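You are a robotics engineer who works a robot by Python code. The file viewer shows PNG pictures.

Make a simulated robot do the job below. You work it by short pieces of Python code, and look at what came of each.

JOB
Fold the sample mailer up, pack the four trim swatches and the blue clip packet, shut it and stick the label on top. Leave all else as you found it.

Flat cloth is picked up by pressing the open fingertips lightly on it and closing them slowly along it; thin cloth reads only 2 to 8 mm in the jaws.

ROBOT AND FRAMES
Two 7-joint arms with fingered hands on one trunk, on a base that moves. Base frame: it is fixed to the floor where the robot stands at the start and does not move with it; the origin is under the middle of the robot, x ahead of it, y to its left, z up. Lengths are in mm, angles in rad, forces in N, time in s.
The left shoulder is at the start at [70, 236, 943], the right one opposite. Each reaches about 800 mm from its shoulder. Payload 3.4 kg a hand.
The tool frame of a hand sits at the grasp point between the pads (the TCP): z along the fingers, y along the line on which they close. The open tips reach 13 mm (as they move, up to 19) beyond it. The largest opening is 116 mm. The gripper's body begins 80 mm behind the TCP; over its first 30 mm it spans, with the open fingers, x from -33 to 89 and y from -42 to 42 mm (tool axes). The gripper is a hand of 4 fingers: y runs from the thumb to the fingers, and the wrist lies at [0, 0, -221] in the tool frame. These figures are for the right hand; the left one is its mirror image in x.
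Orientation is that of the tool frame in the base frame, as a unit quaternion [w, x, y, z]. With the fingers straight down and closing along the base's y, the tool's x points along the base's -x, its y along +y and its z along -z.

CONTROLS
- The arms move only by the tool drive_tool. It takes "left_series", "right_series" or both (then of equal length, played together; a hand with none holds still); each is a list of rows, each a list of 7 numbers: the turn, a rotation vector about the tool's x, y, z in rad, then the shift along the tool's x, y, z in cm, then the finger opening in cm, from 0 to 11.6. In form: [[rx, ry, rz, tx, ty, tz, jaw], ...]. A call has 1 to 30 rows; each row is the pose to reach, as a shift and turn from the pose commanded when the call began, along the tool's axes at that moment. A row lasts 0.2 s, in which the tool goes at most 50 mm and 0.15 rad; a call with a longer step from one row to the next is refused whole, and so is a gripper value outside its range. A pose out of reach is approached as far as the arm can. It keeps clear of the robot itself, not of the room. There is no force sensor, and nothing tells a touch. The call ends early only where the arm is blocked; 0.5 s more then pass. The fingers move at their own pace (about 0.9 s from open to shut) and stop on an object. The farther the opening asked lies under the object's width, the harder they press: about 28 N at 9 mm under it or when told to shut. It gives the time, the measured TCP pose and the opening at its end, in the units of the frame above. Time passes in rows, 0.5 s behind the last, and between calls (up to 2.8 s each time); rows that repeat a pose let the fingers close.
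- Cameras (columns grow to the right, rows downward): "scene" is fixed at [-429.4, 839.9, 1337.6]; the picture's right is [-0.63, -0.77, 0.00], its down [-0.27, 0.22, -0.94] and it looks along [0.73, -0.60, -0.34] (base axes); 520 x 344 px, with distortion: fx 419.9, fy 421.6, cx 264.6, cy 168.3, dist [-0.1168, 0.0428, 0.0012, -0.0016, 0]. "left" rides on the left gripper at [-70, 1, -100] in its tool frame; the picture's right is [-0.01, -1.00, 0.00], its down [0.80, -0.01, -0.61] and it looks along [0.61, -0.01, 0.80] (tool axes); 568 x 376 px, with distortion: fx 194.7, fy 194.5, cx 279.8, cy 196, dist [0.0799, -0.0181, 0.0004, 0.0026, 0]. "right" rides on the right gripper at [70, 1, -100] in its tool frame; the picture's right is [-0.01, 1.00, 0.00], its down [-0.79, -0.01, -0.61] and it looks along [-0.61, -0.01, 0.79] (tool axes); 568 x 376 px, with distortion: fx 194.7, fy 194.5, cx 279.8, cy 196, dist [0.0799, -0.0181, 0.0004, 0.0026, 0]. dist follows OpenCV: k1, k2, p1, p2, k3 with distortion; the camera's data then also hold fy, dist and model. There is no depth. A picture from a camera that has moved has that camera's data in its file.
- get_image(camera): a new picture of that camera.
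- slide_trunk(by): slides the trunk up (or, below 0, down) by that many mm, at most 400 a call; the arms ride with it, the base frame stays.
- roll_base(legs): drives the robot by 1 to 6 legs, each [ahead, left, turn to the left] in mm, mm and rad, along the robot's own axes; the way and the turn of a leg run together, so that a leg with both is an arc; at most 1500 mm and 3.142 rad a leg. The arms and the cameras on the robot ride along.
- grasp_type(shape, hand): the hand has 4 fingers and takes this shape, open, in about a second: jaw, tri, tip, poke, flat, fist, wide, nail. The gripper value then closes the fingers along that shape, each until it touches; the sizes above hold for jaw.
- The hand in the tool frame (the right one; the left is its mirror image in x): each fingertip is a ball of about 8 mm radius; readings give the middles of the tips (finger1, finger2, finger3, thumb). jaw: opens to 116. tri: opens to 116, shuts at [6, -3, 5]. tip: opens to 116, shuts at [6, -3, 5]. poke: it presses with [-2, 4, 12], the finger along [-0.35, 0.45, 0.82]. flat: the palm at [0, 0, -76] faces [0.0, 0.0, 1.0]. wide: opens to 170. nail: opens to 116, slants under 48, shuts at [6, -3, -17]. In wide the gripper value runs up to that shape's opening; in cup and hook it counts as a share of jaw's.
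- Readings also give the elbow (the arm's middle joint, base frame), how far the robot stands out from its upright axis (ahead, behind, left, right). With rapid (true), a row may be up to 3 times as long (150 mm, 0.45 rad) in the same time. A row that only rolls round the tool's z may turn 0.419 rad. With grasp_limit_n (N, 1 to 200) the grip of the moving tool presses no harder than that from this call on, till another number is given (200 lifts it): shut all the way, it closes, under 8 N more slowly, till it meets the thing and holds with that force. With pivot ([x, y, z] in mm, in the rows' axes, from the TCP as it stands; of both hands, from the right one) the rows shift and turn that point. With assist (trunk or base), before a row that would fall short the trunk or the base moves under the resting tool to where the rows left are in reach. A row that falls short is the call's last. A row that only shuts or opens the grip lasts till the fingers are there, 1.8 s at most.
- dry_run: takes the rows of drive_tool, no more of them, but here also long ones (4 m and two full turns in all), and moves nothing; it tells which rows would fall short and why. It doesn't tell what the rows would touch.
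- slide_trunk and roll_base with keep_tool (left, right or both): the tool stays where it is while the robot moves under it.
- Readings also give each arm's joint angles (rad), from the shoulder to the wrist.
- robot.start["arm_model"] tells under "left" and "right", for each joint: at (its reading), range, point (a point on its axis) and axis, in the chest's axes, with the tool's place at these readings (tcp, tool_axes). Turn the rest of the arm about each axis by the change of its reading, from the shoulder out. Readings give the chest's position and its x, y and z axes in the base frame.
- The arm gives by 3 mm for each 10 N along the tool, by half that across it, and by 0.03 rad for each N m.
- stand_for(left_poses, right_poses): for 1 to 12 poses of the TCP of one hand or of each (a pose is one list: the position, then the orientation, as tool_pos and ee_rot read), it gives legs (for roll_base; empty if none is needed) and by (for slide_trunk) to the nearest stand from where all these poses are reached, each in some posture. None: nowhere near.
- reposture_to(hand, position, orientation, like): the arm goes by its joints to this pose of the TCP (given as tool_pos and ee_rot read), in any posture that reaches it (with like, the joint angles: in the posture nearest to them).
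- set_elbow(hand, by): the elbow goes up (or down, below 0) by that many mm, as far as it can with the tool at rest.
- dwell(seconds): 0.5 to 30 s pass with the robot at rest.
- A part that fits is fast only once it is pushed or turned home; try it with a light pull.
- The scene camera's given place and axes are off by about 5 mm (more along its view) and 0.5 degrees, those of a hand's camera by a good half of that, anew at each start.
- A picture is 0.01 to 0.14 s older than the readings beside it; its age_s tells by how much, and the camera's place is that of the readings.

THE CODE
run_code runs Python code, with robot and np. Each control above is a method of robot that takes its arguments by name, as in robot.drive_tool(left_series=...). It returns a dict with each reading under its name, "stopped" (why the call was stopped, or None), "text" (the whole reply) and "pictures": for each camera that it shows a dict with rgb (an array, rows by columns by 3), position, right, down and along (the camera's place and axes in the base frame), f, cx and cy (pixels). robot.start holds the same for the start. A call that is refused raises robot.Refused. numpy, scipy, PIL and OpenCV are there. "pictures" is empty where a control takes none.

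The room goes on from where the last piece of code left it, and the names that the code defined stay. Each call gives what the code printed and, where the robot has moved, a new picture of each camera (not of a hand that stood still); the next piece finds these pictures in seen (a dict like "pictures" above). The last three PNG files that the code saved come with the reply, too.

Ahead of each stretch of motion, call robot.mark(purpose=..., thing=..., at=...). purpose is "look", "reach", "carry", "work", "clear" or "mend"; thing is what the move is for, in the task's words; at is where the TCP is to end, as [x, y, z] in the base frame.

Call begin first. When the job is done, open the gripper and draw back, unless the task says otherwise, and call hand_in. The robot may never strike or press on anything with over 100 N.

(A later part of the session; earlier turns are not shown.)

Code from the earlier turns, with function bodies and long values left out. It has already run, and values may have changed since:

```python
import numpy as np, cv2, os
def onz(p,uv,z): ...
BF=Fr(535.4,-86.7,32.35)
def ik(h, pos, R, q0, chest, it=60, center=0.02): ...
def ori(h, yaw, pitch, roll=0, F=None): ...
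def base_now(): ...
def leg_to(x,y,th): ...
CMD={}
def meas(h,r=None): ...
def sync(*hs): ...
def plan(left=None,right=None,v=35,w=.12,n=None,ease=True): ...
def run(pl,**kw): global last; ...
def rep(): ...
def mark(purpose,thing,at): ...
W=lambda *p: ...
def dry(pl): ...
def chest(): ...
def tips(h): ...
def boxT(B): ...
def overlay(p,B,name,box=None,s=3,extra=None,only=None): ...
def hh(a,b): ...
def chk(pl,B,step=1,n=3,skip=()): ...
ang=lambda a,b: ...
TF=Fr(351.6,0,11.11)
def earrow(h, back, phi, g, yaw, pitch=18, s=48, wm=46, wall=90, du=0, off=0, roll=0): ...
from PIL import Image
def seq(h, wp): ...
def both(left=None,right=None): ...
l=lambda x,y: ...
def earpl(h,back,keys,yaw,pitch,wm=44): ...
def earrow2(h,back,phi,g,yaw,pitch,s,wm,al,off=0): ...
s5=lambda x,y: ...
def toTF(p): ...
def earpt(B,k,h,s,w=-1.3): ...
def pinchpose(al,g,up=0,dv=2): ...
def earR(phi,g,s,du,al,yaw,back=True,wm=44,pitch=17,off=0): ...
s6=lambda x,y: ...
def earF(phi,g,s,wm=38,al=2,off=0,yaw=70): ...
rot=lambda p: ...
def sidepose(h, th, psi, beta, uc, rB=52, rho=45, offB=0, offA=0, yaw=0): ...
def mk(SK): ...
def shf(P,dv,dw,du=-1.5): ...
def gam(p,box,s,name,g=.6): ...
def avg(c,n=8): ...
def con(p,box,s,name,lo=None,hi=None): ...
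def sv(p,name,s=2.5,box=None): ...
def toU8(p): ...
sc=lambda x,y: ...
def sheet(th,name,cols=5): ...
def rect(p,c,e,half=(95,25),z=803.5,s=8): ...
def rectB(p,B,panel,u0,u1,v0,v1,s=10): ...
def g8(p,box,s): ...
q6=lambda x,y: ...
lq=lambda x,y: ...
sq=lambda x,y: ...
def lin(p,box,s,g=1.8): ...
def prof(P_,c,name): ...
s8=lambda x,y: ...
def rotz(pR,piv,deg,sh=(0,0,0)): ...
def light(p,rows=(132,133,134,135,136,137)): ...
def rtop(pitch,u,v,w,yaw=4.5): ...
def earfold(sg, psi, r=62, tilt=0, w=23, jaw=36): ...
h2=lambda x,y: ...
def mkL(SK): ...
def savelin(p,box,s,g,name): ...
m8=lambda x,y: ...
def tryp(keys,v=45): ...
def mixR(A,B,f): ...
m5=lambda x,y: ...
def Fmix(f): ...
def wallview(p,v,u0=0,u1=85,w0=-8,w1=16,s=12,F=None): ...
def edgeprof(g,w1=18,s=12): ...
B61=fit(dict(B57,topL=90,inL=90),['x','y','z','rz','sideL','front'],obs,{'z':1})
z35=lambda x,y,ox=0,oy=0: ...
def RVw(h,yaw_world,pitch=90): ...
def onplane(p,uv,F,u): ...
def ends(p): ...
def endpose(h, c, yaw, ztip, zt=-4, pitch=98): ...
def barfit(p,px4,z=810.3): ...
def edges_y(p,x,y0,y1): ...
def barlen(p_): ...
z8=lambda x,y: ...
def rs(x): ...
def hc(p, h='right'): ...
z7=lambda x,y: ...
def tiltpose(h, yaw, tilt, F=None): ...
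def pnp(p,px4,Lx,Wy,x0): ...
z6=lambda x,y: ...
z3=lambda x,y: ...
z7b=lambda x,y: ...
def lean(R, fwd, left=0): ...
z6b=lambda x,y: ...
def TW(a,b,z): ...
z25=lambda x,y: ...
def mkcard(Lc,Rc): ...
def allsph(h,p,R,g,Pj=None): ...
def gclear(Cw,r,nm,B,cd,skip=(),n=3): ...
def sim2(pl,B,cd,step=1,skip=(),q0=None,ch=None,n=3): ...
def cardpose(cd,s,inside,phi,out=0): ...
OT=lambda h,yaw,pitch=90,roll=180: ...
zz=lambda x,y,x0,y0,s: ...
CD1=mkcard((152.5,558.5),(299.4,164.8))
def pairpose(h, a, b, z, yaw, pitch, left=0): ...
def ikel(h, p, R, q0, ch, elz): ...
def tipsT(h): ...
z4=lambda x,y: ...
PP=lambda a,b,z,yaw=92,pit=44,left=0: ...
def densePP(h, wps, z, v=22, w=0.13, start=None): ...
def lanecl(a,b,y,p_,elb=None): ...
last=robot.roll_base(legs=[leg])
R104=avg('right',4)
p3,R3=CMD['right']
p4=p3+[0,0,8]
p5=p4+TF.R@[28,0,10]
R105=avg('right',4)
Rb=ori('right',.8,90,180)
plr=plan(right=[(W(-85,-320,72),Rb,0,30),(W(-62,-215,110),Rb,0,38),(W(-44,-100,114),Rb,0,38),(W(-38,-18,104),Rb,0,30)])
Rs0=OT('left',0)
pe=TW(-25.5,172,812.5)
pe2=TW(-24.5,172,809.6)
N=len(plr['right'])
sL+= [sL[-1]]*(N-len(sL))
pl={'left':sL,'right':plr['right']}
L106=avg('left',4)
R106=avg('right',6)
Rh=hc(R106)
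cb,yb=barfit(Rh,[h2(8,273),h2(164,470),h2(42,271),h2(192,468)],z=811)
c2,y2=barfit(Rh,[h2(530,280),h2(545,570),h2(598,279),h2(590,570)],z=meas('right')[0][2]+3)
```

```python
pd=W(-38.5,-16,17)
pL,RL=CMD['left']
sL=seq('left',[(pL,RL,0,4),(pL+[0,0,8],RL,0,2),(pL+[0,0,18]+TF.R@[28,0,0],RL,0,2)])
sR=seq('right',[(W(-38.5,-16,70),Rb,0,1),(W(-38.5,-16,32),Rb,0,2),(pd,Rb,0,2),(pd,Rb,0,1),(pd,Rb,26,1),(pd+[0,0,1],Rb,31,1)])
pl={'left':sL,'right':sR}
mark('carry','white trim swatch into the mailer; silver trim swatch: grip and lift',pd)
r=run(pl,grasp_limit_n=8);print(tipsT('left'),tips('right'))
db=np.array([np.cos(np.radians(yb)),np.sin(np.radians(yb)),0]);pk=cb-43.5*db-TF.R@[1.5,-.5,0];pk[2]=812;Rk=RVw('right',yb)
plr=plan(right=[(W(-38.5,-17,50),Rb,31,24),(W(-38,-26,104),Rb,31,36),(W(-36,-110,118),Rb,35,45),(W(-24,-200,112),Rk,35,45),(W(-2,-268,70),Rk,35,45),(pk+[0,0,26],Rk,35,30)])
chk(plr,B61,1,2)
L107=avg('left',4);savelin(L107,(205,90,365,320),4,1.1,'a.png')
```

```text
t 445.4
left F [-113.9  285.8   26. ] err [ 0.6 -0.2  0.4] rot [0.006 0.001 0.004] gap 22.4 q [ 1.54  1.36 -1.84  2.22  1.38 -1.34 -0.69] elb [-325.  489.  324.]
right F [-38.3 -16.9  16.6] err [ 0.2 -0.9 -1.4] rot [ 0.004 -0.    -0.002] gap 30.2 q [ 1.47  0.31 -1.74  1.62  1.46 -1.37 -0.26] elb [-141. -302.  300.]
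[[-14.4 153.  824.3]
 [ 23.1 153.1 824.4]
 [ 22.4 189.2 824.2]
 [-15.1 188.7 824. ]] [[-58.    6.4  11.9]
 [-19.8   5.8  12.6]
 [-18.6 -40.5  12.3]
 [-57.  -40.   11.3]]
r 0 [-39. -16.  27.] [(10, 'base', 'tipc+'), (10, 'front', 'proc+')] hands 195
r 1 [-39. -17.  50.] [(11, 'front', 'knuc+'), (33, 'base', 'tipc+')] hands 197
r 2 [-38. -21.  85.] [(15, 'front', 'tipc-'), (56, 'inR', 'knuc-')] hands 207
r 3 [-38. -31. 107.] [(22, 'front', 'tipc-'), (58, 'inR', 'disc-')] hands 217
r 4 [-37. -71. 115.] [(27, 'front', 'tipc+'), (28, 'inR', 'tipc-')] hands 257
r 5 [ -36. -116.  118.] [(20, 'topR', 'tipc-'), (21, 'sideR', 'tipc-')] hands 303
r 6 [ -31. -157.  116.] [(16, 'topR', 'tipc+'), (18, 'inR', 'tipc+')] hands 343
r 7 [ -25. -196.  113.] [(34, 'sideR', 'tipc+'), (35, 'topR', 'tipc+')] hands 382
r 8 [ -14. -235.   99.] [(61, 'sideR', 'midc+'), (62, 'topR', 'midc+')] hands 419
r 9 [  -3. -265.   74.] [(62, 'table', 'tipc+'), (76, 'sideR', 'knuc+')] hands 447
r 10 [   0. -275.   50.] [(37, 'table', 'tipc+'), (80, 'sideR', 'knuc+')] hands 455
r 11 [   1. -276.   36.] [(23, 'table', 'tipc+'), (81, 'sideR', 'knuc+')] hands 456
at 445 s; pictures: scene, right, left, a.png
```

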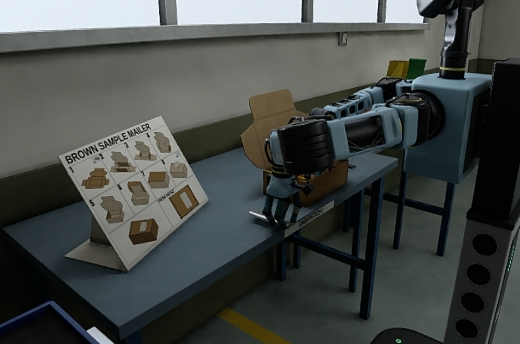

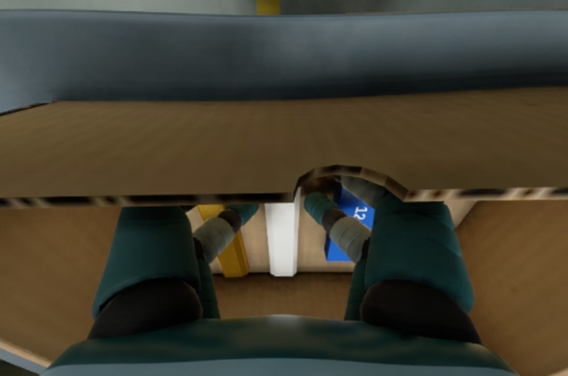

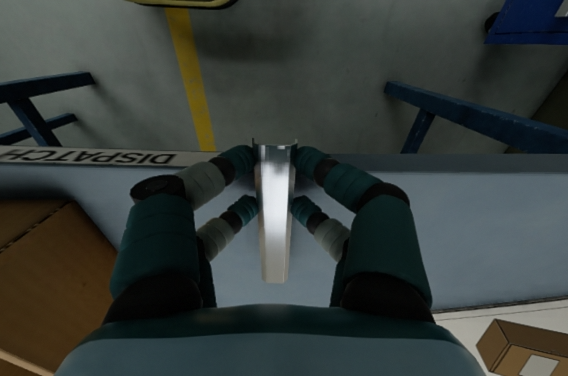

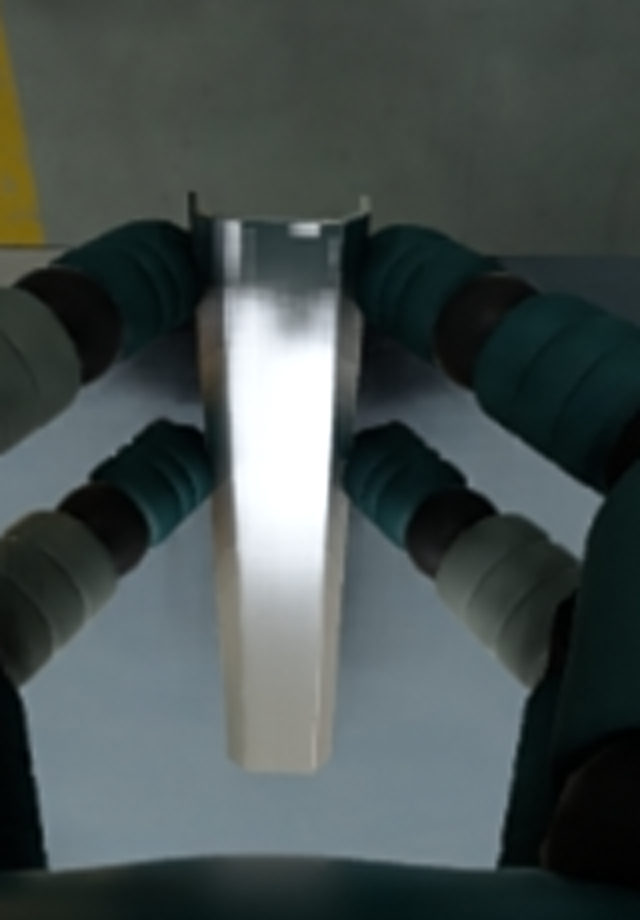

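```python
RbL=ori('left',.8,90,180)
pl=plan(right=[(W(-38.5,-17,50),Rb,31,24),(W(-38,-26,104),Rb,31,36),(W(-36,-110,118),Rb,35,45),(W(-24,-200,112),Rk,35,45),(W(-2,-268,70),Rk,35,45),(pk+[0,0,24],Rk,35,30)],
        left=[(W(-85,255,66),RbL,0,25),(W(-62,195,110),RbL,0,32),(W(-46,115,115),RbL,0,32),(W(-40.5,49,104),RbL,0,26)])
chk({'left':pl['left']},B61,2,2);print([hh(a,b)[0] for a,b in zip(pl['left'],pl['right'])])
mark('carry','silver trim swatch to the mailer; right hand on to the black trim swatch',W(-40.5,49,104))
if dry(pl): r=run(pl)
print(tips('left'),tipsT('right'))
L108=avg('left',6);R108=avg('right',4)
overlay(toU8(L108),B61,'l.png',s=2,only=['base','front','back','inL','inR','topL','topR']);savelin(R108,(205,90,365,320),4,1.3,'a.png')
```

```text
l 0 [-108.  282.   33.] [(20, 'table', 'tipb+'), (101, 'sideL', 'knub+')] hands 190
l 2 [-86. 257.  64.] [(52, 'table', 'tipc+'), (77, 'sideL', 'knub+')] hands 167
l 4 [-68. 215. 102.] [(59, 'sideL', 'knub+'), (59, 'topL', 'knub+')] hands 139
l 6 [-54. 162. 113.] [(24, 'sideL', 'tipc+'), (24, 'topL', 'tipc+')] hands 85
l 8 [-45. 106. 115.] [(17, 'topL', 'tipb-'), (18, 'inL', 'tipb-')] hands 29
l 10 [-41.  59. 107.] [(20, 'front', 'tipc-'), (45, 'inL', 'disb-')] hands -13
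l 11 [-40.  49. 104.] [(19, 'front', 'tipc-'), (51, 'inL', 'midb-')] hands -23
[190, 178, 169, 160, 177, 197, 209, 217, 230, 238, 227, 221]
rows 12 every row is in reach
t 449.4
left F [-40.7  47.5 103.7] err [-0.2 -1.5 -0.3] rot [ 0.008 -0.001 -0.002] gap 22.4 q [ 1.67  0.47 -1.71  1.78  1.64 -1.47 -0.26] elb [-152.  330.  357.]
right F [   1.7 -277.4   31.4] err [ 1.  -1.3 -2.6] rot [ 0.004 -0.003  0.002] gap 35.1 q [ 1.49  1.01 -1.71  1.75  1.49 -1.36 -0.74] elb [-240. -459.  320.]
[[-59.   28.5  99.9]
 [-21.5  28.9 100.1]
 [-22.   66.1  99.9]
 [-60.1  64.7  99.7]] [[ 103.4 -364.6  828.3]
 [ 141.2 -366.6  829.3]
 [ 136.  -417.8  828.5]
 [  98.3 -414.9  828.2]]
at 449 s; pictures: scene, right, left, l.png, a.png
```

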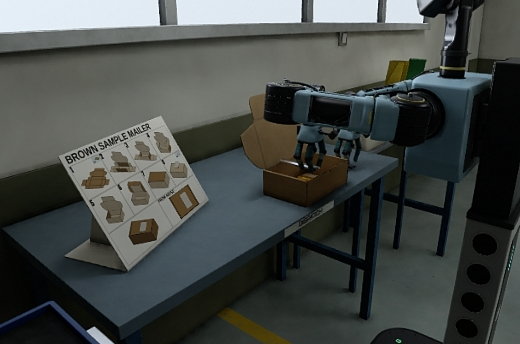

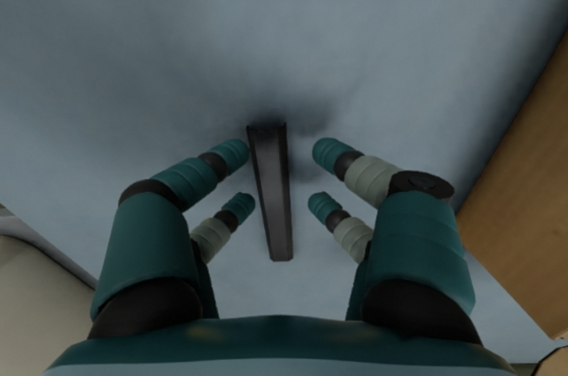

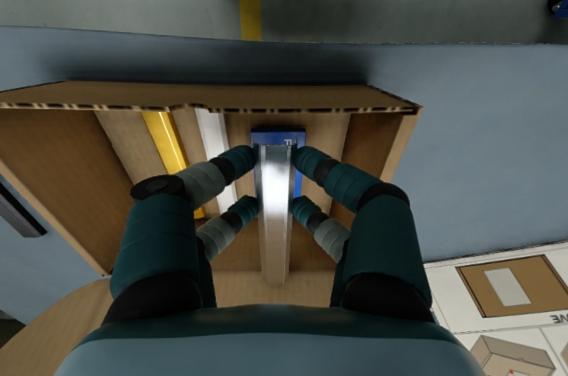

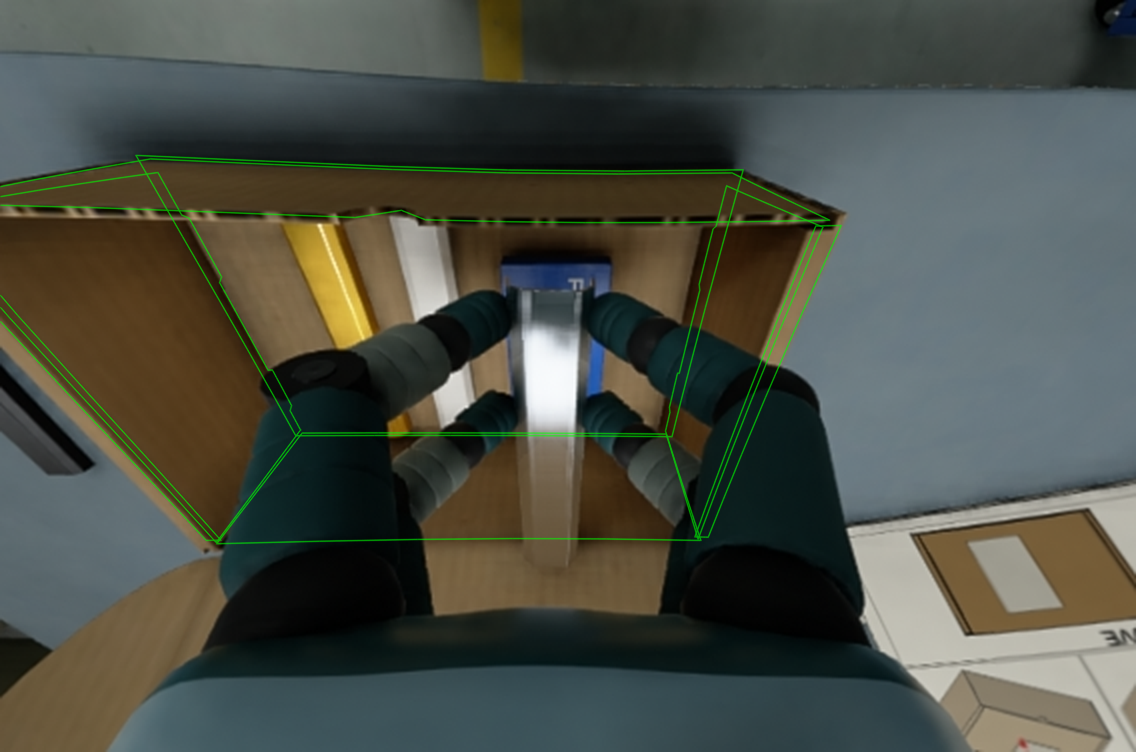

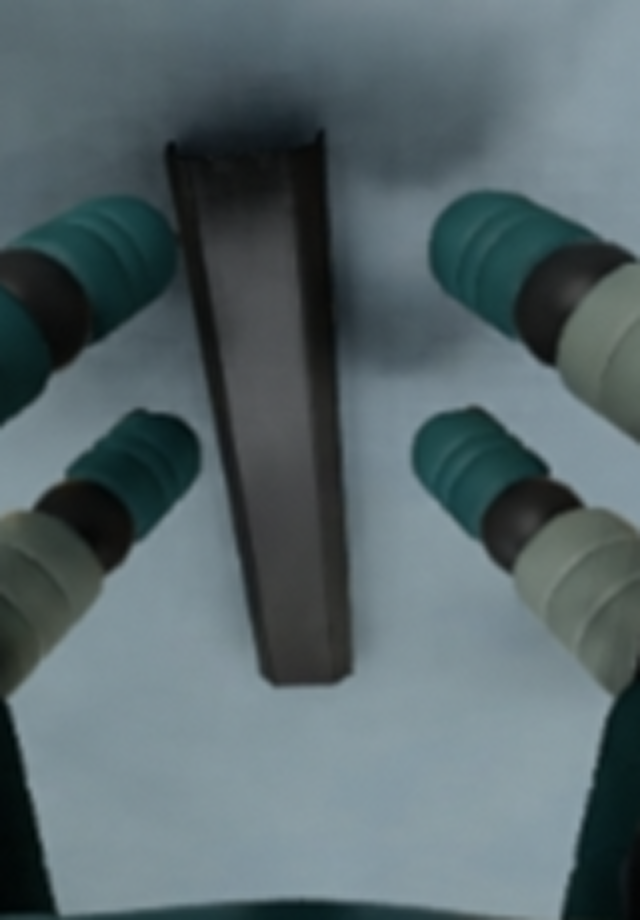

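```python
z4b=lambda x,y:zz(x,y,205,90,4)
cb,yb=barfit(hc(R108),[z4b(192,156),z4b(274,686),z4b(293,150),z4b(333,685)],z=811);print(toTF(cb),yb-TF.a)
c2,y2=barfit(L108,[h2(531,290),h2(533,568),h2(583,291),h2(568,568)],z=meas('left')[0][2]+3);print(BF.l(c2),'back',BF.l(onz(L108,h2(480,436),805)),'packet',[BF.l(onz(L108,h2(*k),817)).round(1) for k in((501,266),(611,265))],'white',[BF.l(onz(L108,h2(*k),813)).round(1) for k in((400,222),(433,222),(445,428),(468,428))])
db=np.array([np.cos(np.radians(yb)),np.sin(np.radians(yb)),0]);pk=cb-43.5*db-TF.R@[1.2,-.3,0];pk[2]=812.5;Rk=RVw('right',yb)
pd=W(-41,50,29)
sL=seq('left',[(W(-41,50,76),RbL,0,1),(W(-41,50,42),RbL,0,2),(pd,RbL,0,2),(pd,RbL,0,1),(pd,RbL,26,1),(pd+[0,0,1],RbL,31,1)])
sR=seq('right',[(pk+[0,0,14],Rk,35,3),(pk,Rk,35,4),(pk,Rk,35,1)])
mark('carry','silver trim swatch into the mailer; right hand reaches the black trim swatch',pd)
if BF.l(c2)[0]<9: r=run({'left':sL,'right':sR});print(tips('left'),tipsT('right'))
```

```text
centre [ 591.9 -360.9  811. ] yaw 9.3 len 141.9 top width 15.7
[ 166.3 -400.4    9. ] -1.7648212531538565
centre [480.6 -42.  908.7] yaw 11.0 len 140.3 top width 13.9
[  0.47876564  47.93702748 106.7       ] back [83.78927152 -3.92275213  3.        ] packet [array([-43.3,  20.9,  15. ]), array([-45.,  75.,  15.])] white [array([-60.7, -24.9,  11. ]), array([-61.3,  -9.8,  11. ]), array([ 69.1, -24.6,  11. ]), array([68.8, -9.2, 11. ])]
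t 451.6
left F [-40.4  49.2  28.8] err [ 0.6 -0.8 -1.2] rot [ 0.006  0.001 -0.002] gap 31.3 q [ 1.54  0.46 -1.79  1.74  1.5  -1.35 -0.26] elb [-148.  325.  320.]
right F [   4.9 -286.6   12.1] err [ 1.3 -1.8  1.6] rot [ 0.004 -0.    -0.001] gap 35.6 q [ 1.45  1.   -1.72  1.7   1.47 -1.32 -0.82] elb [-238. -459.  311.]
[[-59.7  26.1  23.3]
 [-21.3  27.3  24. ]
 [-21.9  72.8  23.1]
 [-59.6  71.9  24.3]] [[ 105.2 -374.7  809. ]
 [ 143.  -374.7  810. ]
 [ 141.5 -427.1  809.6]
 [ 103.5 -426.5  809.3]]
at 452 s; pictures: scene, right, left
```

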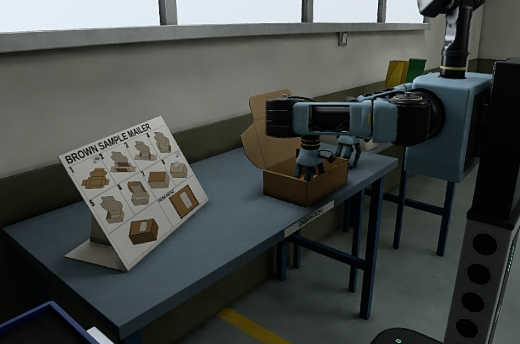

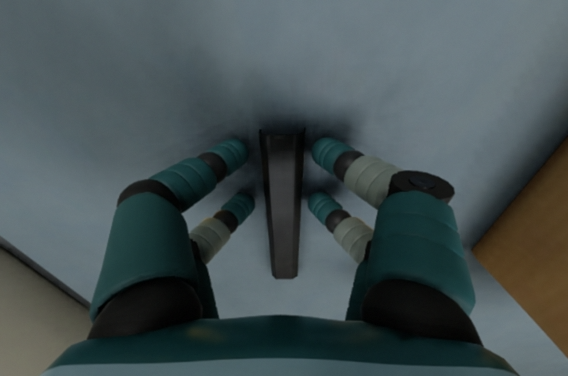

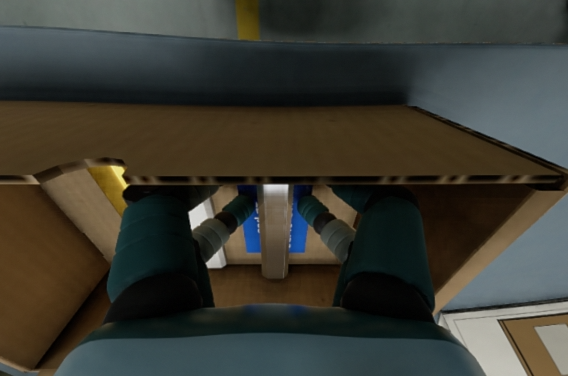

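```python
keys=['front','back','lid','tuck','eFL','eBL','dustL','sideL','topL','inL','eFR','eBR','dustR','sideR','topR','inR']
def flappose(h,B,s=116,t=47,beta=0):
    k='dustL' if h=='left' else 'dustR';sg=1 if h=='left' else -1;Rk,tk=boxT(B)[k]
    b=np.radians(beta);z=Rk@np.array([-np.cos(b),-sg*np.sin(b),0]);c=Rk@np.array([-np.sin(b),sg*np.cos(b),0]);x=-c if h=='left' else c
    R=BF.R@np.c_[x,np.cross(z,x),z];return BF.w(Rk@np.array([164+s,sg*(119+t),-1.3])+tk)-5*R[:,2],R
def lidB(B,th,fl,dx=0,tuck=None):
    Q=dict(B);Q['lid']=180-B['back']-th;Q['dustL']=Q['dustR']=fl;Q['x']=B['x']+dx
    if tuck is not None: Q['tuck']=tuck
    return Q
th0=180-B61['back']-B61['lid'];print(th0)
steps=[(th0,-2,0),(th0-5,30,0),(th0-12,60,5),(th0-22,90,20),(78,97,45),(60,97,85),(38,95,130)]
for sa,zc in((-230,1136),(-230,1220)):
    ch=np.r_[TF.w([sa,-114,0])[:2],zc,np.radians(TF.a)]
    for h,q in(('left',[1.6,.6,-1.7,1.2,1.5,-1.7,-1.9]),):
        for th,fl,dx in steps:
            Q=lidB(B61,th,fl,dx);p,R=flappose(h,Q);q,e,a,Pj=ik(h,p,R,q,ch)
            print(sa,zc,h[0],round(th),fl,TF.l(p).round(),q.round(2),round(e),round(a,2),np.linalg.norm(Pj[5]-Pj[1]).round(),'el',TF.l(Pj[3]).round(),'wr',TF.l(Pj[5]).round(),gclear(*allsph(h,p,R,3,Pj),Q,CD1,skip=('dustL',),n=2))
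```

```text
109.70350039021923
-230 1136 l 110 -2 [241.  54. 198.] [ 1.8   0.56 -1.7   1.34  2.01 -1.86 -2.35] 0 0.0 488.0 el [ 78. 246. 387.] wr [316.  55. 406.] [(18.0, 'tuck', 'palm'), (21.1, 'lid', 'tipb-')]
-230 1136 l 105 30 [207.  47. 208.] [ 1.88  0.68 -1.72  1.62  2.03 -1.77 -1.65] 0 0.0 441.0 el [ 58. 273. 401.] wr [263.  48. 422.] [(17.8, 'tuck', 'palm'), (20.6, 'lid', 'tipb+')]
-230 1136 l 98 60 [180.  30. 210.] [ 1.92  0.74 -1.68  1.84  1.97 -1.68 -0.97] 0 0.0 395.0 el [ 47. 287. 406.] wr [209.  30. 429.] [(16.7, 'tuck', 'palm'), (20.3, 'lid', 'tipb+')]
-230 1136 l 88 90 [167.   6. 204.] [ 1.93  0.75 -1.66  2.03  1.84 -1.59 -0.28] 0 0.0 354.0 el [ 45. 288. 408.] wr [159.   6. 425.] [(14.2, 'lid', 'knub+'), (14.2, 'tuck', 'prob+')]
-230 1136 l 78 97 [174.  -0. 193.] [ 1.91  0.76 -1.66  2.16  1.65 -1.53 -0.05] 0 0.0 324.0 el [ 43. 292. 404.] wr [127.  -1. 410.] [(9.2, 'lid', 'knub+'), (9.2, 'tuck', 'knub+')]
-230 1136 l 60 97 [183.  -1. 166.] [ 1.82  0.8  -1.71  2.39  1.2  -1.49  0.18] 0 0.0 267.0 el [ 43. 300. 382.] wr [ 73.  -2. 358.] [(9.2, 'lid', 'knub+'), (9.2, 'tuck', 'knub+')]
-230 1136 l 38 95 [205.   1. 122.] [ 1.36  0.81 -1.72  2.49  0.35 -1.64  0.22] 0 0.0 242.0 el [ 42. 302. 287.] wr [ 31.  -2. 258.] [(8.7, 'topL', 'tipc-'), (10.0, 'inL', 'tipc-')]
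-230 1220 l 110 -2 [241.  54. 198.] [ 1.61  0.58 -1.67  1.37  1.87 -1.74 -2.36] 0 0.0 483.0 el [ 82. 250. 425.] wr [316.  55. 406.] [(18.0, 'tuck', 'palm'), (21.1, 'lid', 'tipb-')]
-230 1220 l 105 30 [207.  47. 208.] [ 1.67  0.7  -1.69  1.66  1.86 -1.66 -1.65] 0 0.0 432.0 el [ 64. 279. 438.] wr [263.  48. 422.] [(17.8, 'tuck', 'palm'), (20.6, 'lid', 'tipb+')]
-230 1220 l 98 60 [180.  30. 210.] [ 1.7   0.76 -1.68  1.9   1.77 -1.58 -0.95] 0 0.0 383.0 el [ 54. 292. 442.] wr [209.  30. 429.] [(16.7, 'tuck', 'palm'), (20.3, 'lid', 'tipb+')]
-230 1220 l 88 90 [167.   6. 204.] [ 1.69  0.76 -1.68  2.08  1.6  -1.5  -0.24] 0 0.0 342.0 el [ 54. 292. 441.] wr [159.   6. 425.] [(14.2, 'lid', 'knub+'), (14.2, 'tuck', 'prob+')]
-230 1220 l 78 97 [174.  -0. 193.] [ 1.65  0.77 -1.68  2.19  1.38 -1.47  0.  ] 0 0.0 315.0 el [ 53. 294. 433.] wr [127.  -1. 410.] [(9.2, 'lid', 'knub+'), (9.2, 'tuck', 'knub+')]
-230 1220 l 60 97 [183.  -1. 166.] [ 1.46  0.8  -1.71  2.36  0.84 -1.5   0.19] 0 0.0 273.0 el [ 47. 300. 392.] wr [ 73.  -2. 358.] [(9.2, 'lid', 'knub+'), (9.2, 'tuck', 'knub+')]
-230 1220 l 38 95 [205.   1. 122.] [ 0.81  0.8  -1.51  2.34 -0.05 -1.54  0.05] 0 0.0 280.0 el [ -8. 300. 274.] wr [ 31.  -2. 258.] [(8.7, 'topL', 'tipc-'), (10.0, 'inL', 'tipc-')]
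at 452 s; pictures: none, as the robot has not moved
```

```python
pwL,RwL=flappose('left',B61,s=178,t=60);pwL=pwL-TF.R@[120,0,0]
mark('carry','black trim swatch: slide it to overhang the edge',TW(-24,-400,810))
r=run(both(right=[(pk,Rk,0,1)]),grasp_limit_n=3);print(tipsT('right'))
Rw=OT('right',0);pe=TW(-25,-400,812.5);pe2=TW(-24,-400,810)
sR=plan(right=[(pe,Rw,0,20)])['right'];old=CMD['right'];CMD['right']=(pe,Rw);sR=sR+seq('right',[(pe+[0,0,1],Rw,26,1),(pe+[0,0,1],Rw,34,2),(pe2,Rw,34,2)]);CMD['right']=old
plL=plan(left=[(W(-40.5,50,60),RbL,31,26),(W(-40,54,108),RbL,31,36),(W(-30,100,175),ori('left',-30,90,180),31,45),(pwL,RwL,31,45)],w=.143)
print(len(sR),len(plL['left']));N=max(len(sR),len(plL['left']));pl={'left':plL['left']+[plL['left'][-1]]*(N-len(plL['left'])),'right':sR+[sR[-1]]*(N-len(sR))}
sim2({'left':pl['left']},B61,CD1,2,n=2)
if dry(pl): r=run(pl)
print(tipsT('right'))
R109=avg('right',4);savelin(R109,(205,90,365,320),4,1.3,'a.png');L109=avg('left',6);overlay(toU8(L109),B61,'l.png',s=2,only=['base','front','back','inL','inR','topL','topR','lid','dustL','tuck'])
```

```text
t 452.5
left F [-40.3  49.6  29.2] err [ 0.7 -0.4 -0.8] rot [ 0.006  0.001 -0.002] gap 31.6 q [ 1.54  0.46 -1.79  1.74  1.5  -1.35 -0.26] elb [-148.  325.  320.]
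right F [   4.9 -286.4   12.4] err [ 1.2 -1.6  1.9] rot [ 0.004 -0.    -0.001] gap 22.1 q [ 1.45  1.   -1.72  1.7   1.47 -1.32 -0.82] elb [-238. -459.  311.]
[[ 104.4 -380.8  810. ]
 [ 142.3 -382.2  810.8]
 [ 141.4 -420.3  810. ]
 [ 103.2 -418.6  808.8]]
14 15
l 0 [ 77. -64.  42.] [ 1.5   0.47 -1.71  1.75  1.48 -1.42 -0.27] 0 0.0 d 415.0 elb [-34. 215. 312.] [(8.9, 'front', 'knuc-'), (11.3, 'inL', 'knub-')]
l 2 [ 78. -60. 108.] [ 1.63  0.5  -1.66  1.78  1.61 -1.51 -0.28] 0 0.0 d 408.0 elb [-36. 222. 348.] [(21.4, 'front', 'tipc-'), (39.6, 'inL', 'disb-')]
l 4 [ 82. -39. 149.] [ 1.74  0.56 -1.66  1.8   1.72 -1.54 -0.61] 0 0.0 d 405.0 elb [-46. 237. 375.] [(52.4, 'topL', 'tipc-'), (53.3, 'inL', 'tipc-')]
l 6 [ 89. -11. 178.] [ 1.81  0.63 -1.66  1.79  1.79 -1.58 -0.97] 0 0.0 d 406.0 elb [-59. 255. 389.] [(78.1, 'topL', 'tipc-'), (79.3, 'sideL', 'tipc-')]
l 8 [ 97.  11. 204.] [ 1.85  0.66 -1.65  1.68  1.9  -1.66 -1.37] 0 0.0 d 429.0 elb [-65. 262. 396.] [(85.8, 'dustL', 'knub-'), (88.8, 'lid', 'knub-')]
l 10 [110.  33. 227.] [ 1.88  0.63 -1.67  1.5   1.99 -1.76 -1.77] 0 0.0 d 461.0 elb [-64. 256. 405.] [(73.9, 'dustL', 'knub-'), (79.4, 'lid', 'knub-')]
l 12 [127.  53. 246.] [ 1.91  0.56 -1.7   1.28  2.05 -1.88 -2.17] 0 0.0 d 497.0 elb [-56. 237. 412.] [(65.7, 'dustL', 'knub-'), (70.8, 'lid', 'knub-')]
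l 14 [141.  67. 256.] [ 1.91  0.47 -1.73  1.08  2.05 -1.99 -2.48] 0 0.0 d 524.0 elb [-47. 216. 415.] [(62.2, 'dustL', 'knub-'), (66.0, 'tuck', 'knub-')]
rows 15 every row is in reach
t 456.1
left F [ 24.4 179.4 256.1] err [ 1.4 -1.9 -0.4] rot [ 0.004  0.004 -0.002] gap 31.6 q [ 1.93  0.47 -1.77  1.09  2.08 -1.97 -2.48] elb [-166.  331.  421.]
right F [-141.3 -287.2    6.2] err [ 0.7 -1.2 -1.8] rot [ 0.002 -0.     0.002] gap 32.7 q [ 1.39  1.4  -1.78  2.31  1.28 -1.31 -0.63] elb [-334. -504.  318.]
[[ -42.2 -377.1  803. ]
 [  -3.9 -376.8  803.6]
 [  -4.2 -425.9  803.3]
 [ -42.8 -426.2  803.4]]
at 456 s; pictures: scene, right, left, a.png, l.png
```

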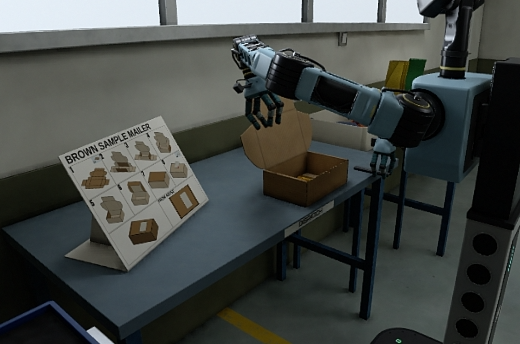

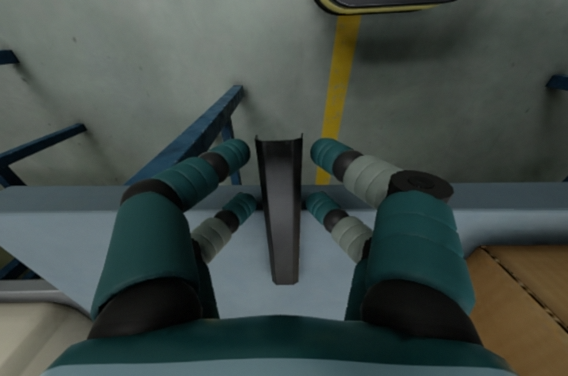

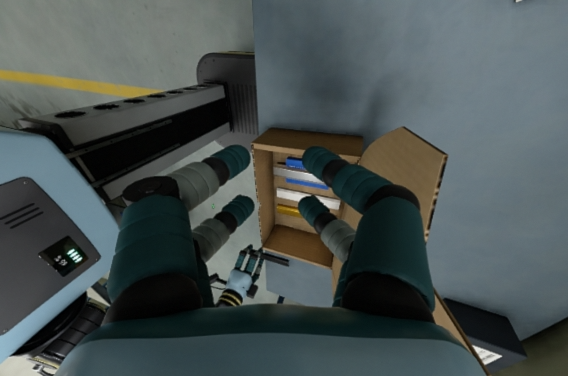

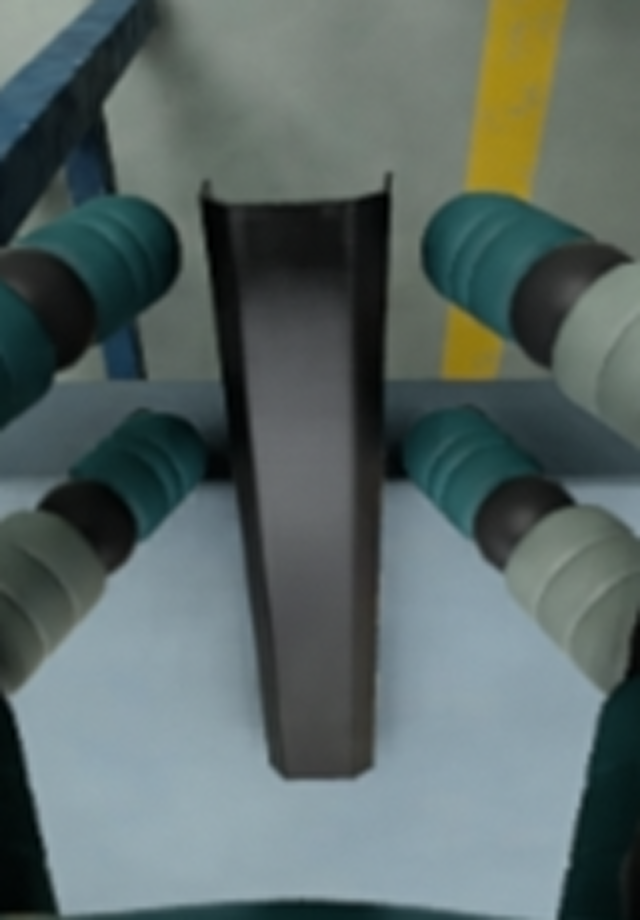

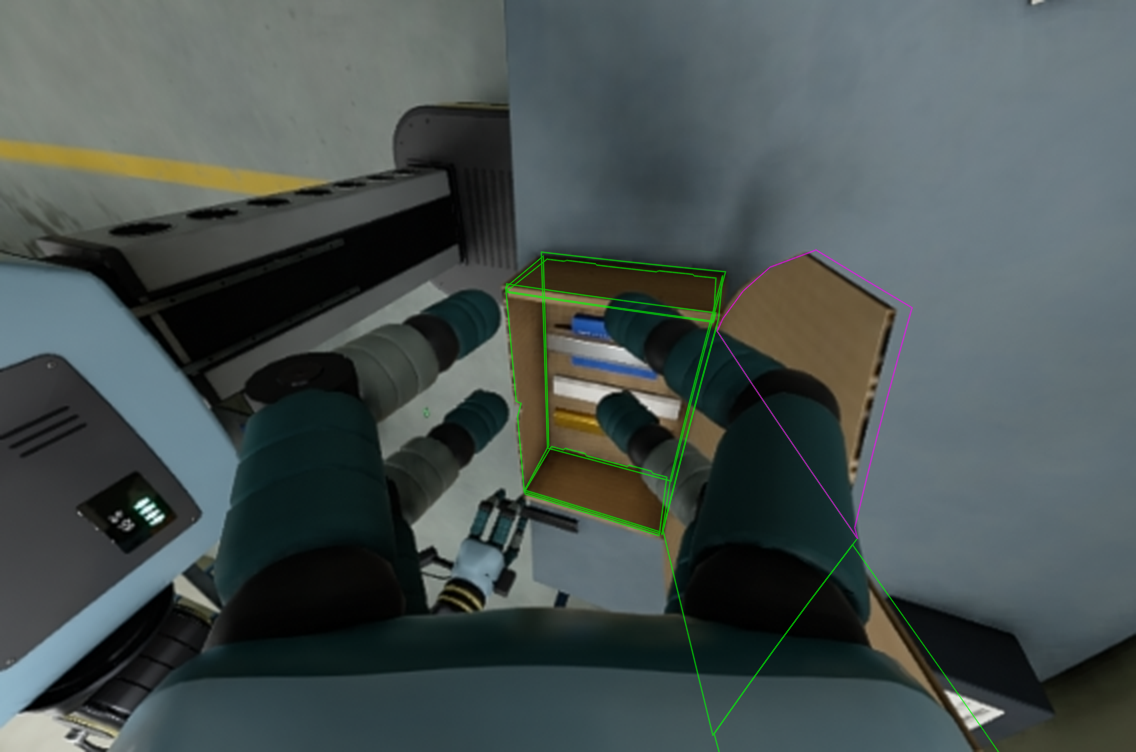

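```python
p3,R3=CMD['right']
mark('reach','black trim swatch',p3)
r=run(both(right=[(p3,R3,0,1)]),grasp_limit_n=8);print(tipsT('right'))
p4=p3+[0,0,8];p5=p4+TF.R@[26,6,12]
mark('carry','black trim swatch',W(-38.5,-16,104))
r=run(both(right=[(p4,R3,0,2),(p5,R3,0,2)]));print(tipsT('right'))
if last['right_finger_gap']>20:
    plr=plan(right=[(W(-85,-255,70),Rb,0,28),(W(-62,-195,111),Rb,0,34),(W(-44,-100,115),Rb,0,38),(W(-38.5,-16,104),Rb,0,30)])
    chk(plr,B61,2,2);r=run(plr)
R110=avg('right',6);overlay(toU8(hc(R110)),B61,'r.png',s=2,only=['base','front','back','inL','inR','topL','topR'])
```

```text
t 457.4
left F [ 24.6 179.4 255.9] err [ 1.6 -1.9 -0.6] rot [ 0.006  0.006 -0.   ] gap 31.6 q [ 1.93  0.47 -1.77  1.09  2.08 -1.97 -2.48] elb [-167.  328.  419.]
right F [-141.1 -286.9    6.7] err [ 0.9 -0.9 -1.3] rot [ 0.004 -0.     0.002] gap 20.5 q [ 1.39  1.4  -1.78  2.31  1.28 -1.31 -0.62] elb [-334. -504.  318.]
[[ -42.2 -381.8  804. ]
 [  -3.9 -381.8  804. ]
 [  -3.9 -418.5  804.5]
 [ -42.3 -417.5  804.4]]
t 458.8
left F [ 24.4 179.3 256. ] err [ 1.5 -2.  -0.5] rot [ 0.006  0.003 -0.002] gap 31.6 q [ 1.93  0.47 -1.77  1.09  2.08 -1.97 -2.48] elb [-165.  328.  423.]
right F [-116.1 -279.3   26.9] err [-0.1  0.7 -1.1] rot [0.002 0.002 0.002] gap 20.5 q [ 1.43  1.33 -1.72  2.24  1.36 -1.36 -0.64] elb [-320. -500.  317.]
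[[ -17.2 -374.3  824.2]
 [  21.1 -374.3  824.1]
 [  21.1 -411.   824.7]
 [ -17.3 -410.   824.7]]
r 0 [-108. -277.   38.] [(26, 'table', 'tipb+'), (93, 'sideR', 'knub+')] hands 389
r 2 [ -81. -248.   77.] [(65, 'table', 'tipc+'), (70, 'sideR', 'knub+')] hands 353
r 4 [ -62. -193.  111.] [(46, 'sideR', 'disb+'), (46, 'topR', 'disb+')] hands 296
r 6 [ -48. -120.  115.] [(15, 'topR', 'tipc-'), (16, 'inR', 'tipb-')] hands 222
r 8 [-39. -57. 112.] [(24, 'front', 'tipc+'), (51, 'inR', 'disc-')] hands 158
r 10 [-39. -16. 104.] [(19, 'front', 'tipc-'), (77, 'inR', 'knuc-')] hands 117
t 462.3
left F [ 24.6 181.  255.4] err [ 1.6 -0.3 -1.1] rot [ 0.004  0.004 -0.002] gap 31.6 q [ 1.94  0.47 -1.77  1.09  2.08 -1.97 -2.48] elb [-168.  330.  422.]
right F [-36.5 -17.7 103.7] err [ 2.  -1.7 -0.3] rot [0.004 0.002 0.003] gap 19.6 q [ 1.61  0.34 -1.63  1.67  1.6  -1.52 -0.26] elb [-141. -309.  339.]
at 462 s; pictures: scene, right, r.png
```

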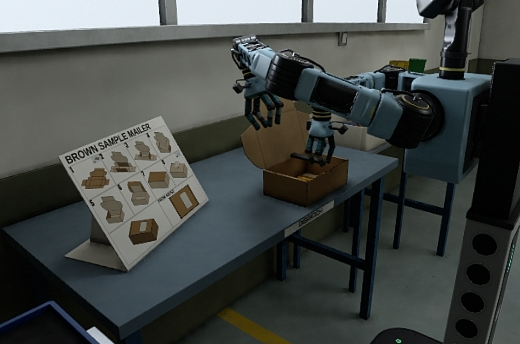

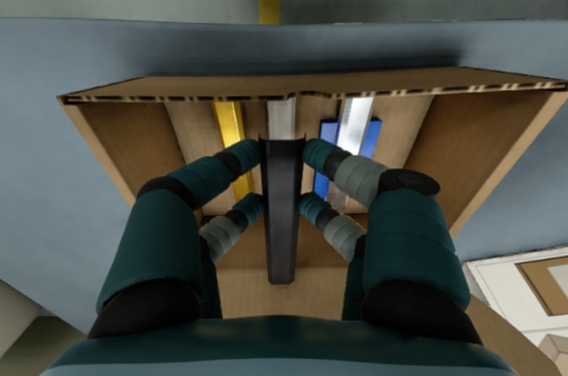

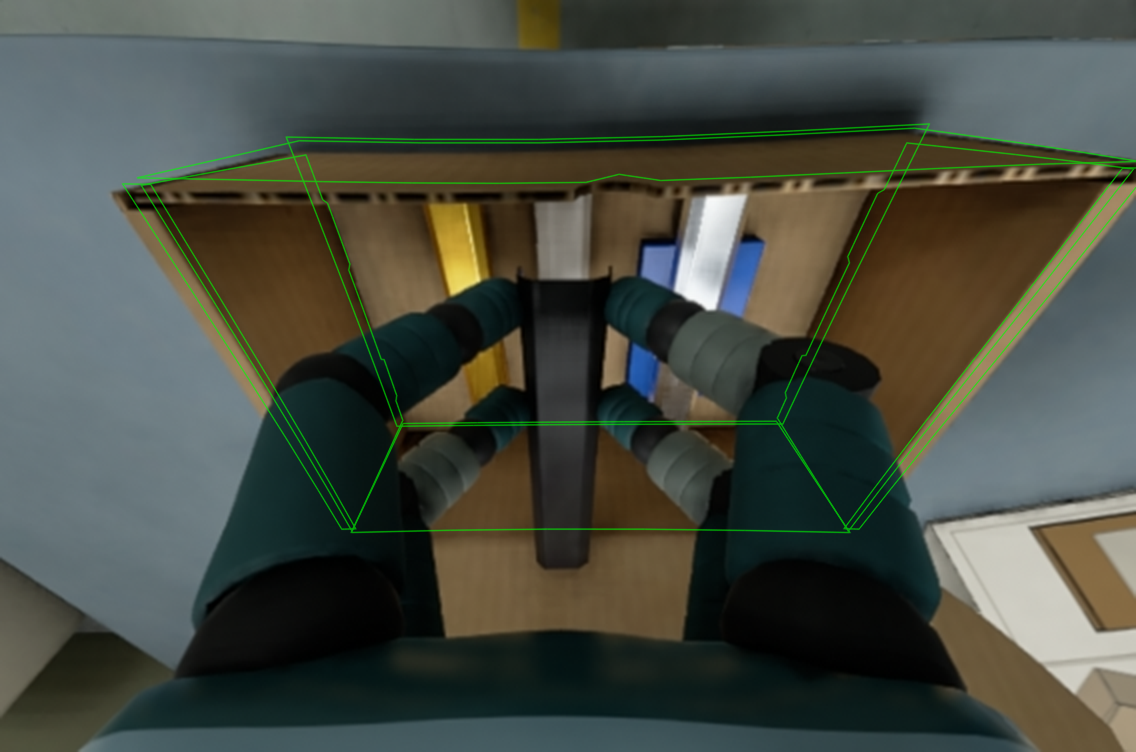

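```python
pd=W(-39,-16,20)
mark('carry','black trim swatch',pd)
r=run(both(right=[(W(-39,-16,72),Rb,0,1),(W(-39,-16,34),Rb,0,2),(pd,Rb,0,2),(pd,Rb,0,1),(pd,Rb,26,1),(pd+[0,0,1],Rb,31,1)]));print(tips('right'))
pwR,RwR=flappose('right',B61,s=178,t=60);pwR=pwR-TF.R@[120,0,0]
plr=plan(right=[(W(-38.5,-17,56),Rb,31,26),(W(-38,-22,108),Rb,31,36),(W(-30,-85,175),ori('right',30,90,180),31,45),(pwR,RwR,31,45)],w=.143)
sim2(plr,B61,CD1,2,n=2)
mark('reach','right dust flap of the mailer',pwR)
if dry(plr): r=run(plr)
R111=avg('right',6);L111=avg('left',6);S111=avg('scene',6)
savelin(L111,(230,110,460,290),5,1.3,'l.png');savelin(R111,(110,110,340,290),5,1.3,'r.png')
```

```text
t 464.6
left F [ 24.5 181.1 255.4] err [ 1.5 -0.2 -1.1] rot [ 0.004  0.004 -0.002] gap 31.6 q [ 1.94  0.47 -1.77  1.09  2.08 -1.97 -2.48] elb [-168.  330.  422.]
right F [-38.3 -19.   21.1] err [ 0.7 -3.   0.1] rot [0.004 0.002 0.003] gap 30.4 q [ 1.46  0.32 -1.72  1.63  1.45 -1.39 -0.26] elb [-143. -300.  297.]
[[-58.1   5.   16.5]
 [-19.6   4.9  17. ]
 [-18.7 -41.5  15.4]
 [-56.6 -43.   16. ]]
r 0 [  79. -130.   32.] [ 1.45  0.32 -1.68  1.63  1.45 -1.43 -0.26] 0 0.0 d 438.0 elb [ -22. -414.  300.] [(9.8, 'front', 'proc+'), (15.6, 'base', 'tipc+')]
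r 2 [  80. -134.   98.] [ 1.6   0.35 -1.65  1.67  1.6  -1.5  -0.26] 0 0.0 d 430.0 elb [ -22. -421.  341.] [(16.8, 'front', 'tipc-'), (63.3, 'inR', 'midc-')]
r 4 [  82. -161.  145.] [ 1.73  0.43 -1.66  1.72  1.71 -1.53 -0.54] 0 0.0 d 420.0 elb [ -31. -444.  374.] [(51.5, 'front', 'tipc+'), (64.7, 'topR', 'tipc-')]
r 6 [  88. -200.  176.] [ 1.81  0.55 -1.66  1.76  1.78 -1.57 -0.9 ] 0 0.0 d 413.0 elb [ -47. -473.  391.] [(76.4, 'topR', 'tipc-'), (77.5, 'inR', 'tipc-')]
r 8 [  98. -226.  201.] [ 1.84  0.6  -1.64  1.67  1.89 -1.64 -1.3 ] 0 0.0 d 431.0 elb [ -55. -485.  397.] [(89.5, 'dustR', 'knub-'), (89.6, 'lid', 'knub-')]
r 10 [ 111. -250.  224.] [ 1.87  0.6  -1.65  1.52  1.98 -1.73 -1.7 ] 0 0.0 d 458.0 elb [ -57. -485.  404.] [(79.0, 'dustR', 'knub-'), (80.5, 'lid', 'knub-')]
r 12 [ 126. -271.  241.] [ 1.89  0.54 -1.68  1.32  2.03 -1.84 -2.09] 0 0.0 d 491.0 elb [ -52. -472.  410.] [(69.5, 'dustR', 'knub-'), (71.5, 'lid', 'knub-')]
r 14 [ 146. -287.  253.] [ 1.89  0.44 -1.7   1.07  2.04 -1.97 -2.5 ] 0 0.0 d 525.0 elb [ -41. -444.  412.] [(61.4, 'dustR', 'knub-'), (62.2, 'tuck', 'knub-')]
r 15 [ 151. -290.  255.] [ 1.89  0.4  -1.72  1.    2.04 -1.99 -2.61] 1 0.01 d 534.0 elb [ -38. -435.  413.] [(58.9, 'tuck', 'knub-'), (59.1, 'dustR', 'knub-')]
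rows 16 every row is in reach
t 468.2
left F [ 24.5 180.7 255.5] err [ 1.5 -0.6 -1. ] rot [ 0.004  0.004 -0.002] gap 31.6 q [ 1.94  0.47 -1.77  1.1   2.08 -1.97 -2.48] elb [-170.  329.  419.]
right F [  34.3 -179.8  254.8] err [ 1.4 -3.5  0.1] rot [ 0.005 -0.001 -0.001] gap 30.7 q [ 1.88  0.42 -1.68  1.02  2.02 -2.   -2.59] elb [-155. -325.  412.]
at 468 s; pictures: scene, right, l.png, r.png
```

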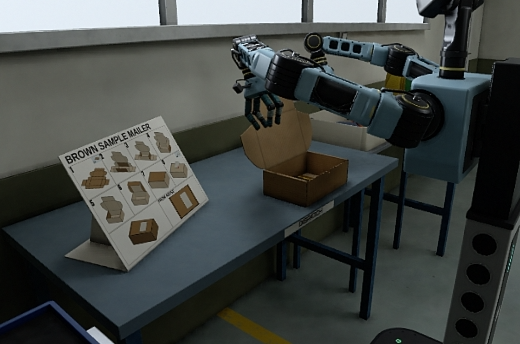

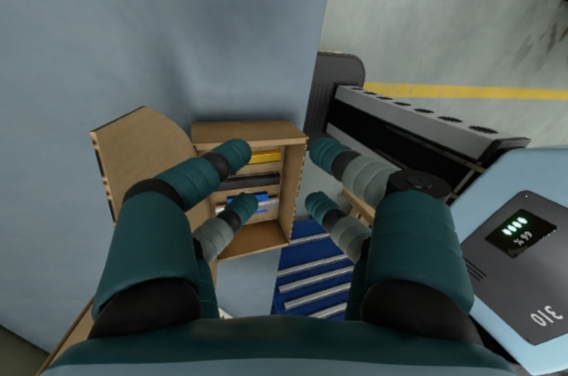

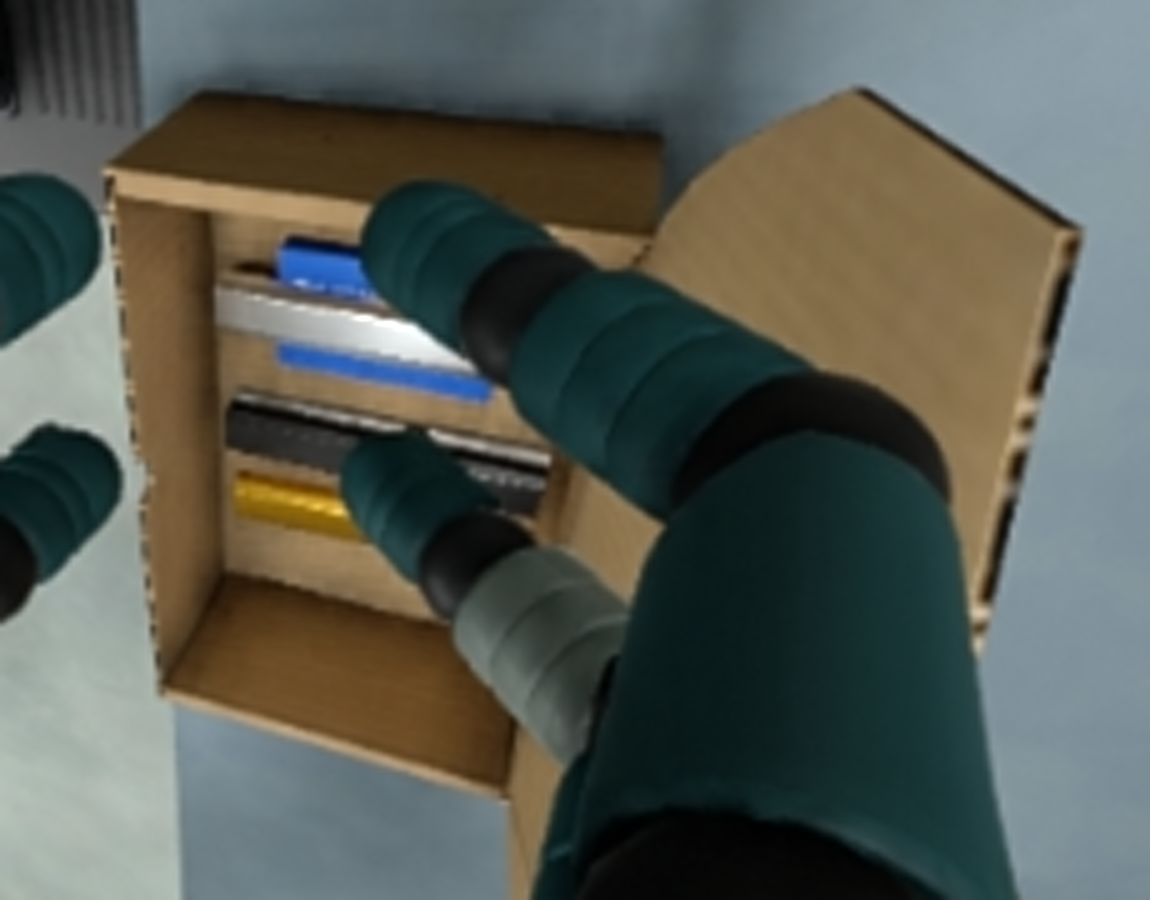

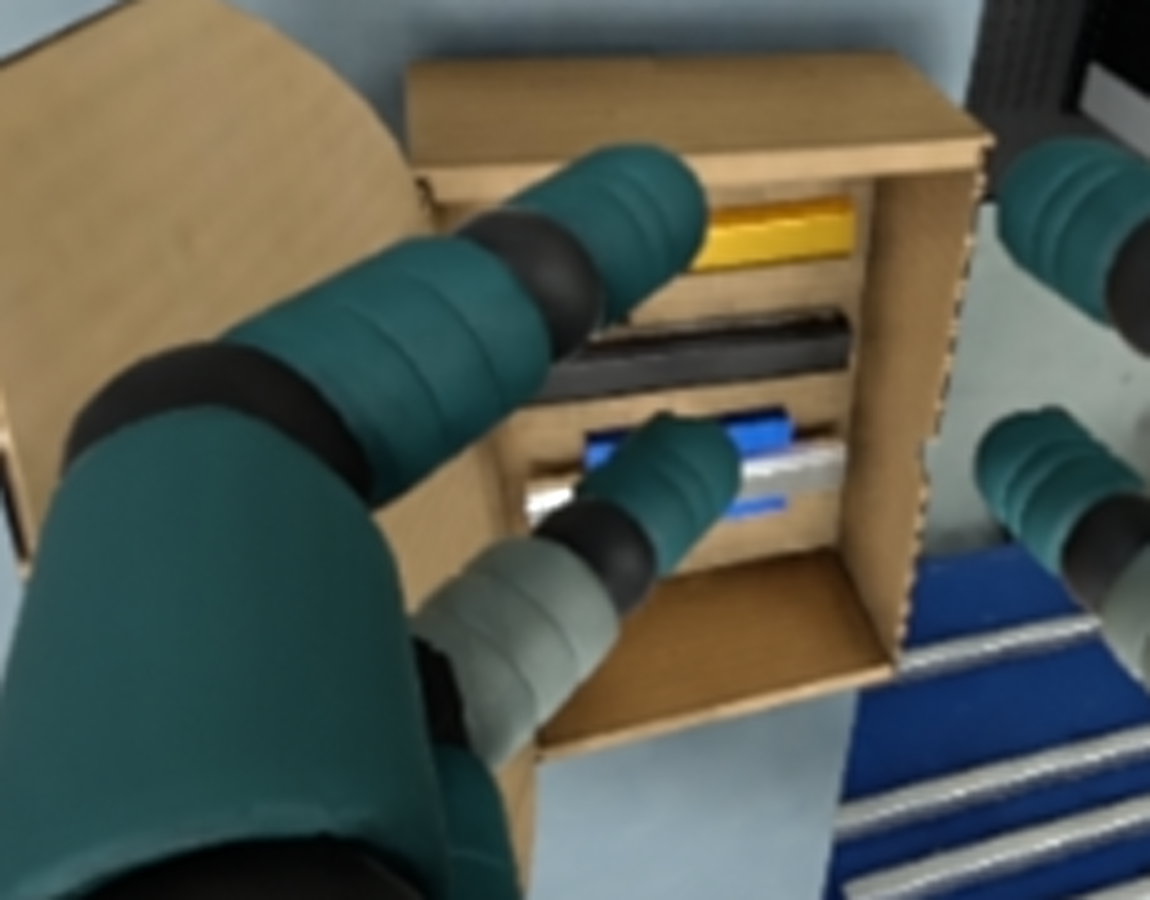

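```python
tg=TF.w([-240,-121,0]);leg=leg_to(tg[0],tg[1],np.radians(TF.a));print(leg)
mark('reach','dust flaps of the mailer',pwR+TF.R@[120,0,0])
last=robot.roll_base(legs=[leg]);print(last['stopped']);sync();rep();print(toTF(np.r_[base_now()[:2],0]),base_now(),chest())
R112=avg('right',6);L112=avg('left',6);S112=avg('scene',6)
ON=['base','front','back','inL','inR','topL','topR','lid','dustL','dustR','tuck']
overlay(toU8(L112),B61,'l.png',s=2,only=ON);overlay(toU8(R112),B61,'r.png',s=2,only=ON);overlay(toU8(S112),B61,'s.png',box=(215,70,390,220),s=6,only=ON)
```

```text
[119.66759065497502, 0.3879163963127741, -0.0030939201034300146]
None
t 470.1
left F [147.2 177.7 253.9] err [0. 0. 0.] rot [0. 0. 0.] gap 31.6 q [ 1.94  0.47 -1.77  1.09  2.08 -1.97 -2.48] elb [-45. 329. 420.]
right F [ 154.8 -181.8  253.7] err [0. 0. 0.] rot [0. 0. 0.] gap 30.7 q [ 1.88  0.41 -1.68  1.01  2.01 -2.01 -2.59] elb [ -39. -327.  410.]
[-237.6 -117.5 -802. ] [ 141.1   -161.1      0.189] [ 144.2        -163.4        1135.1           0.19074743]
at 470 s; pictures: scene, right, left, l.png, r.png, s.png
```

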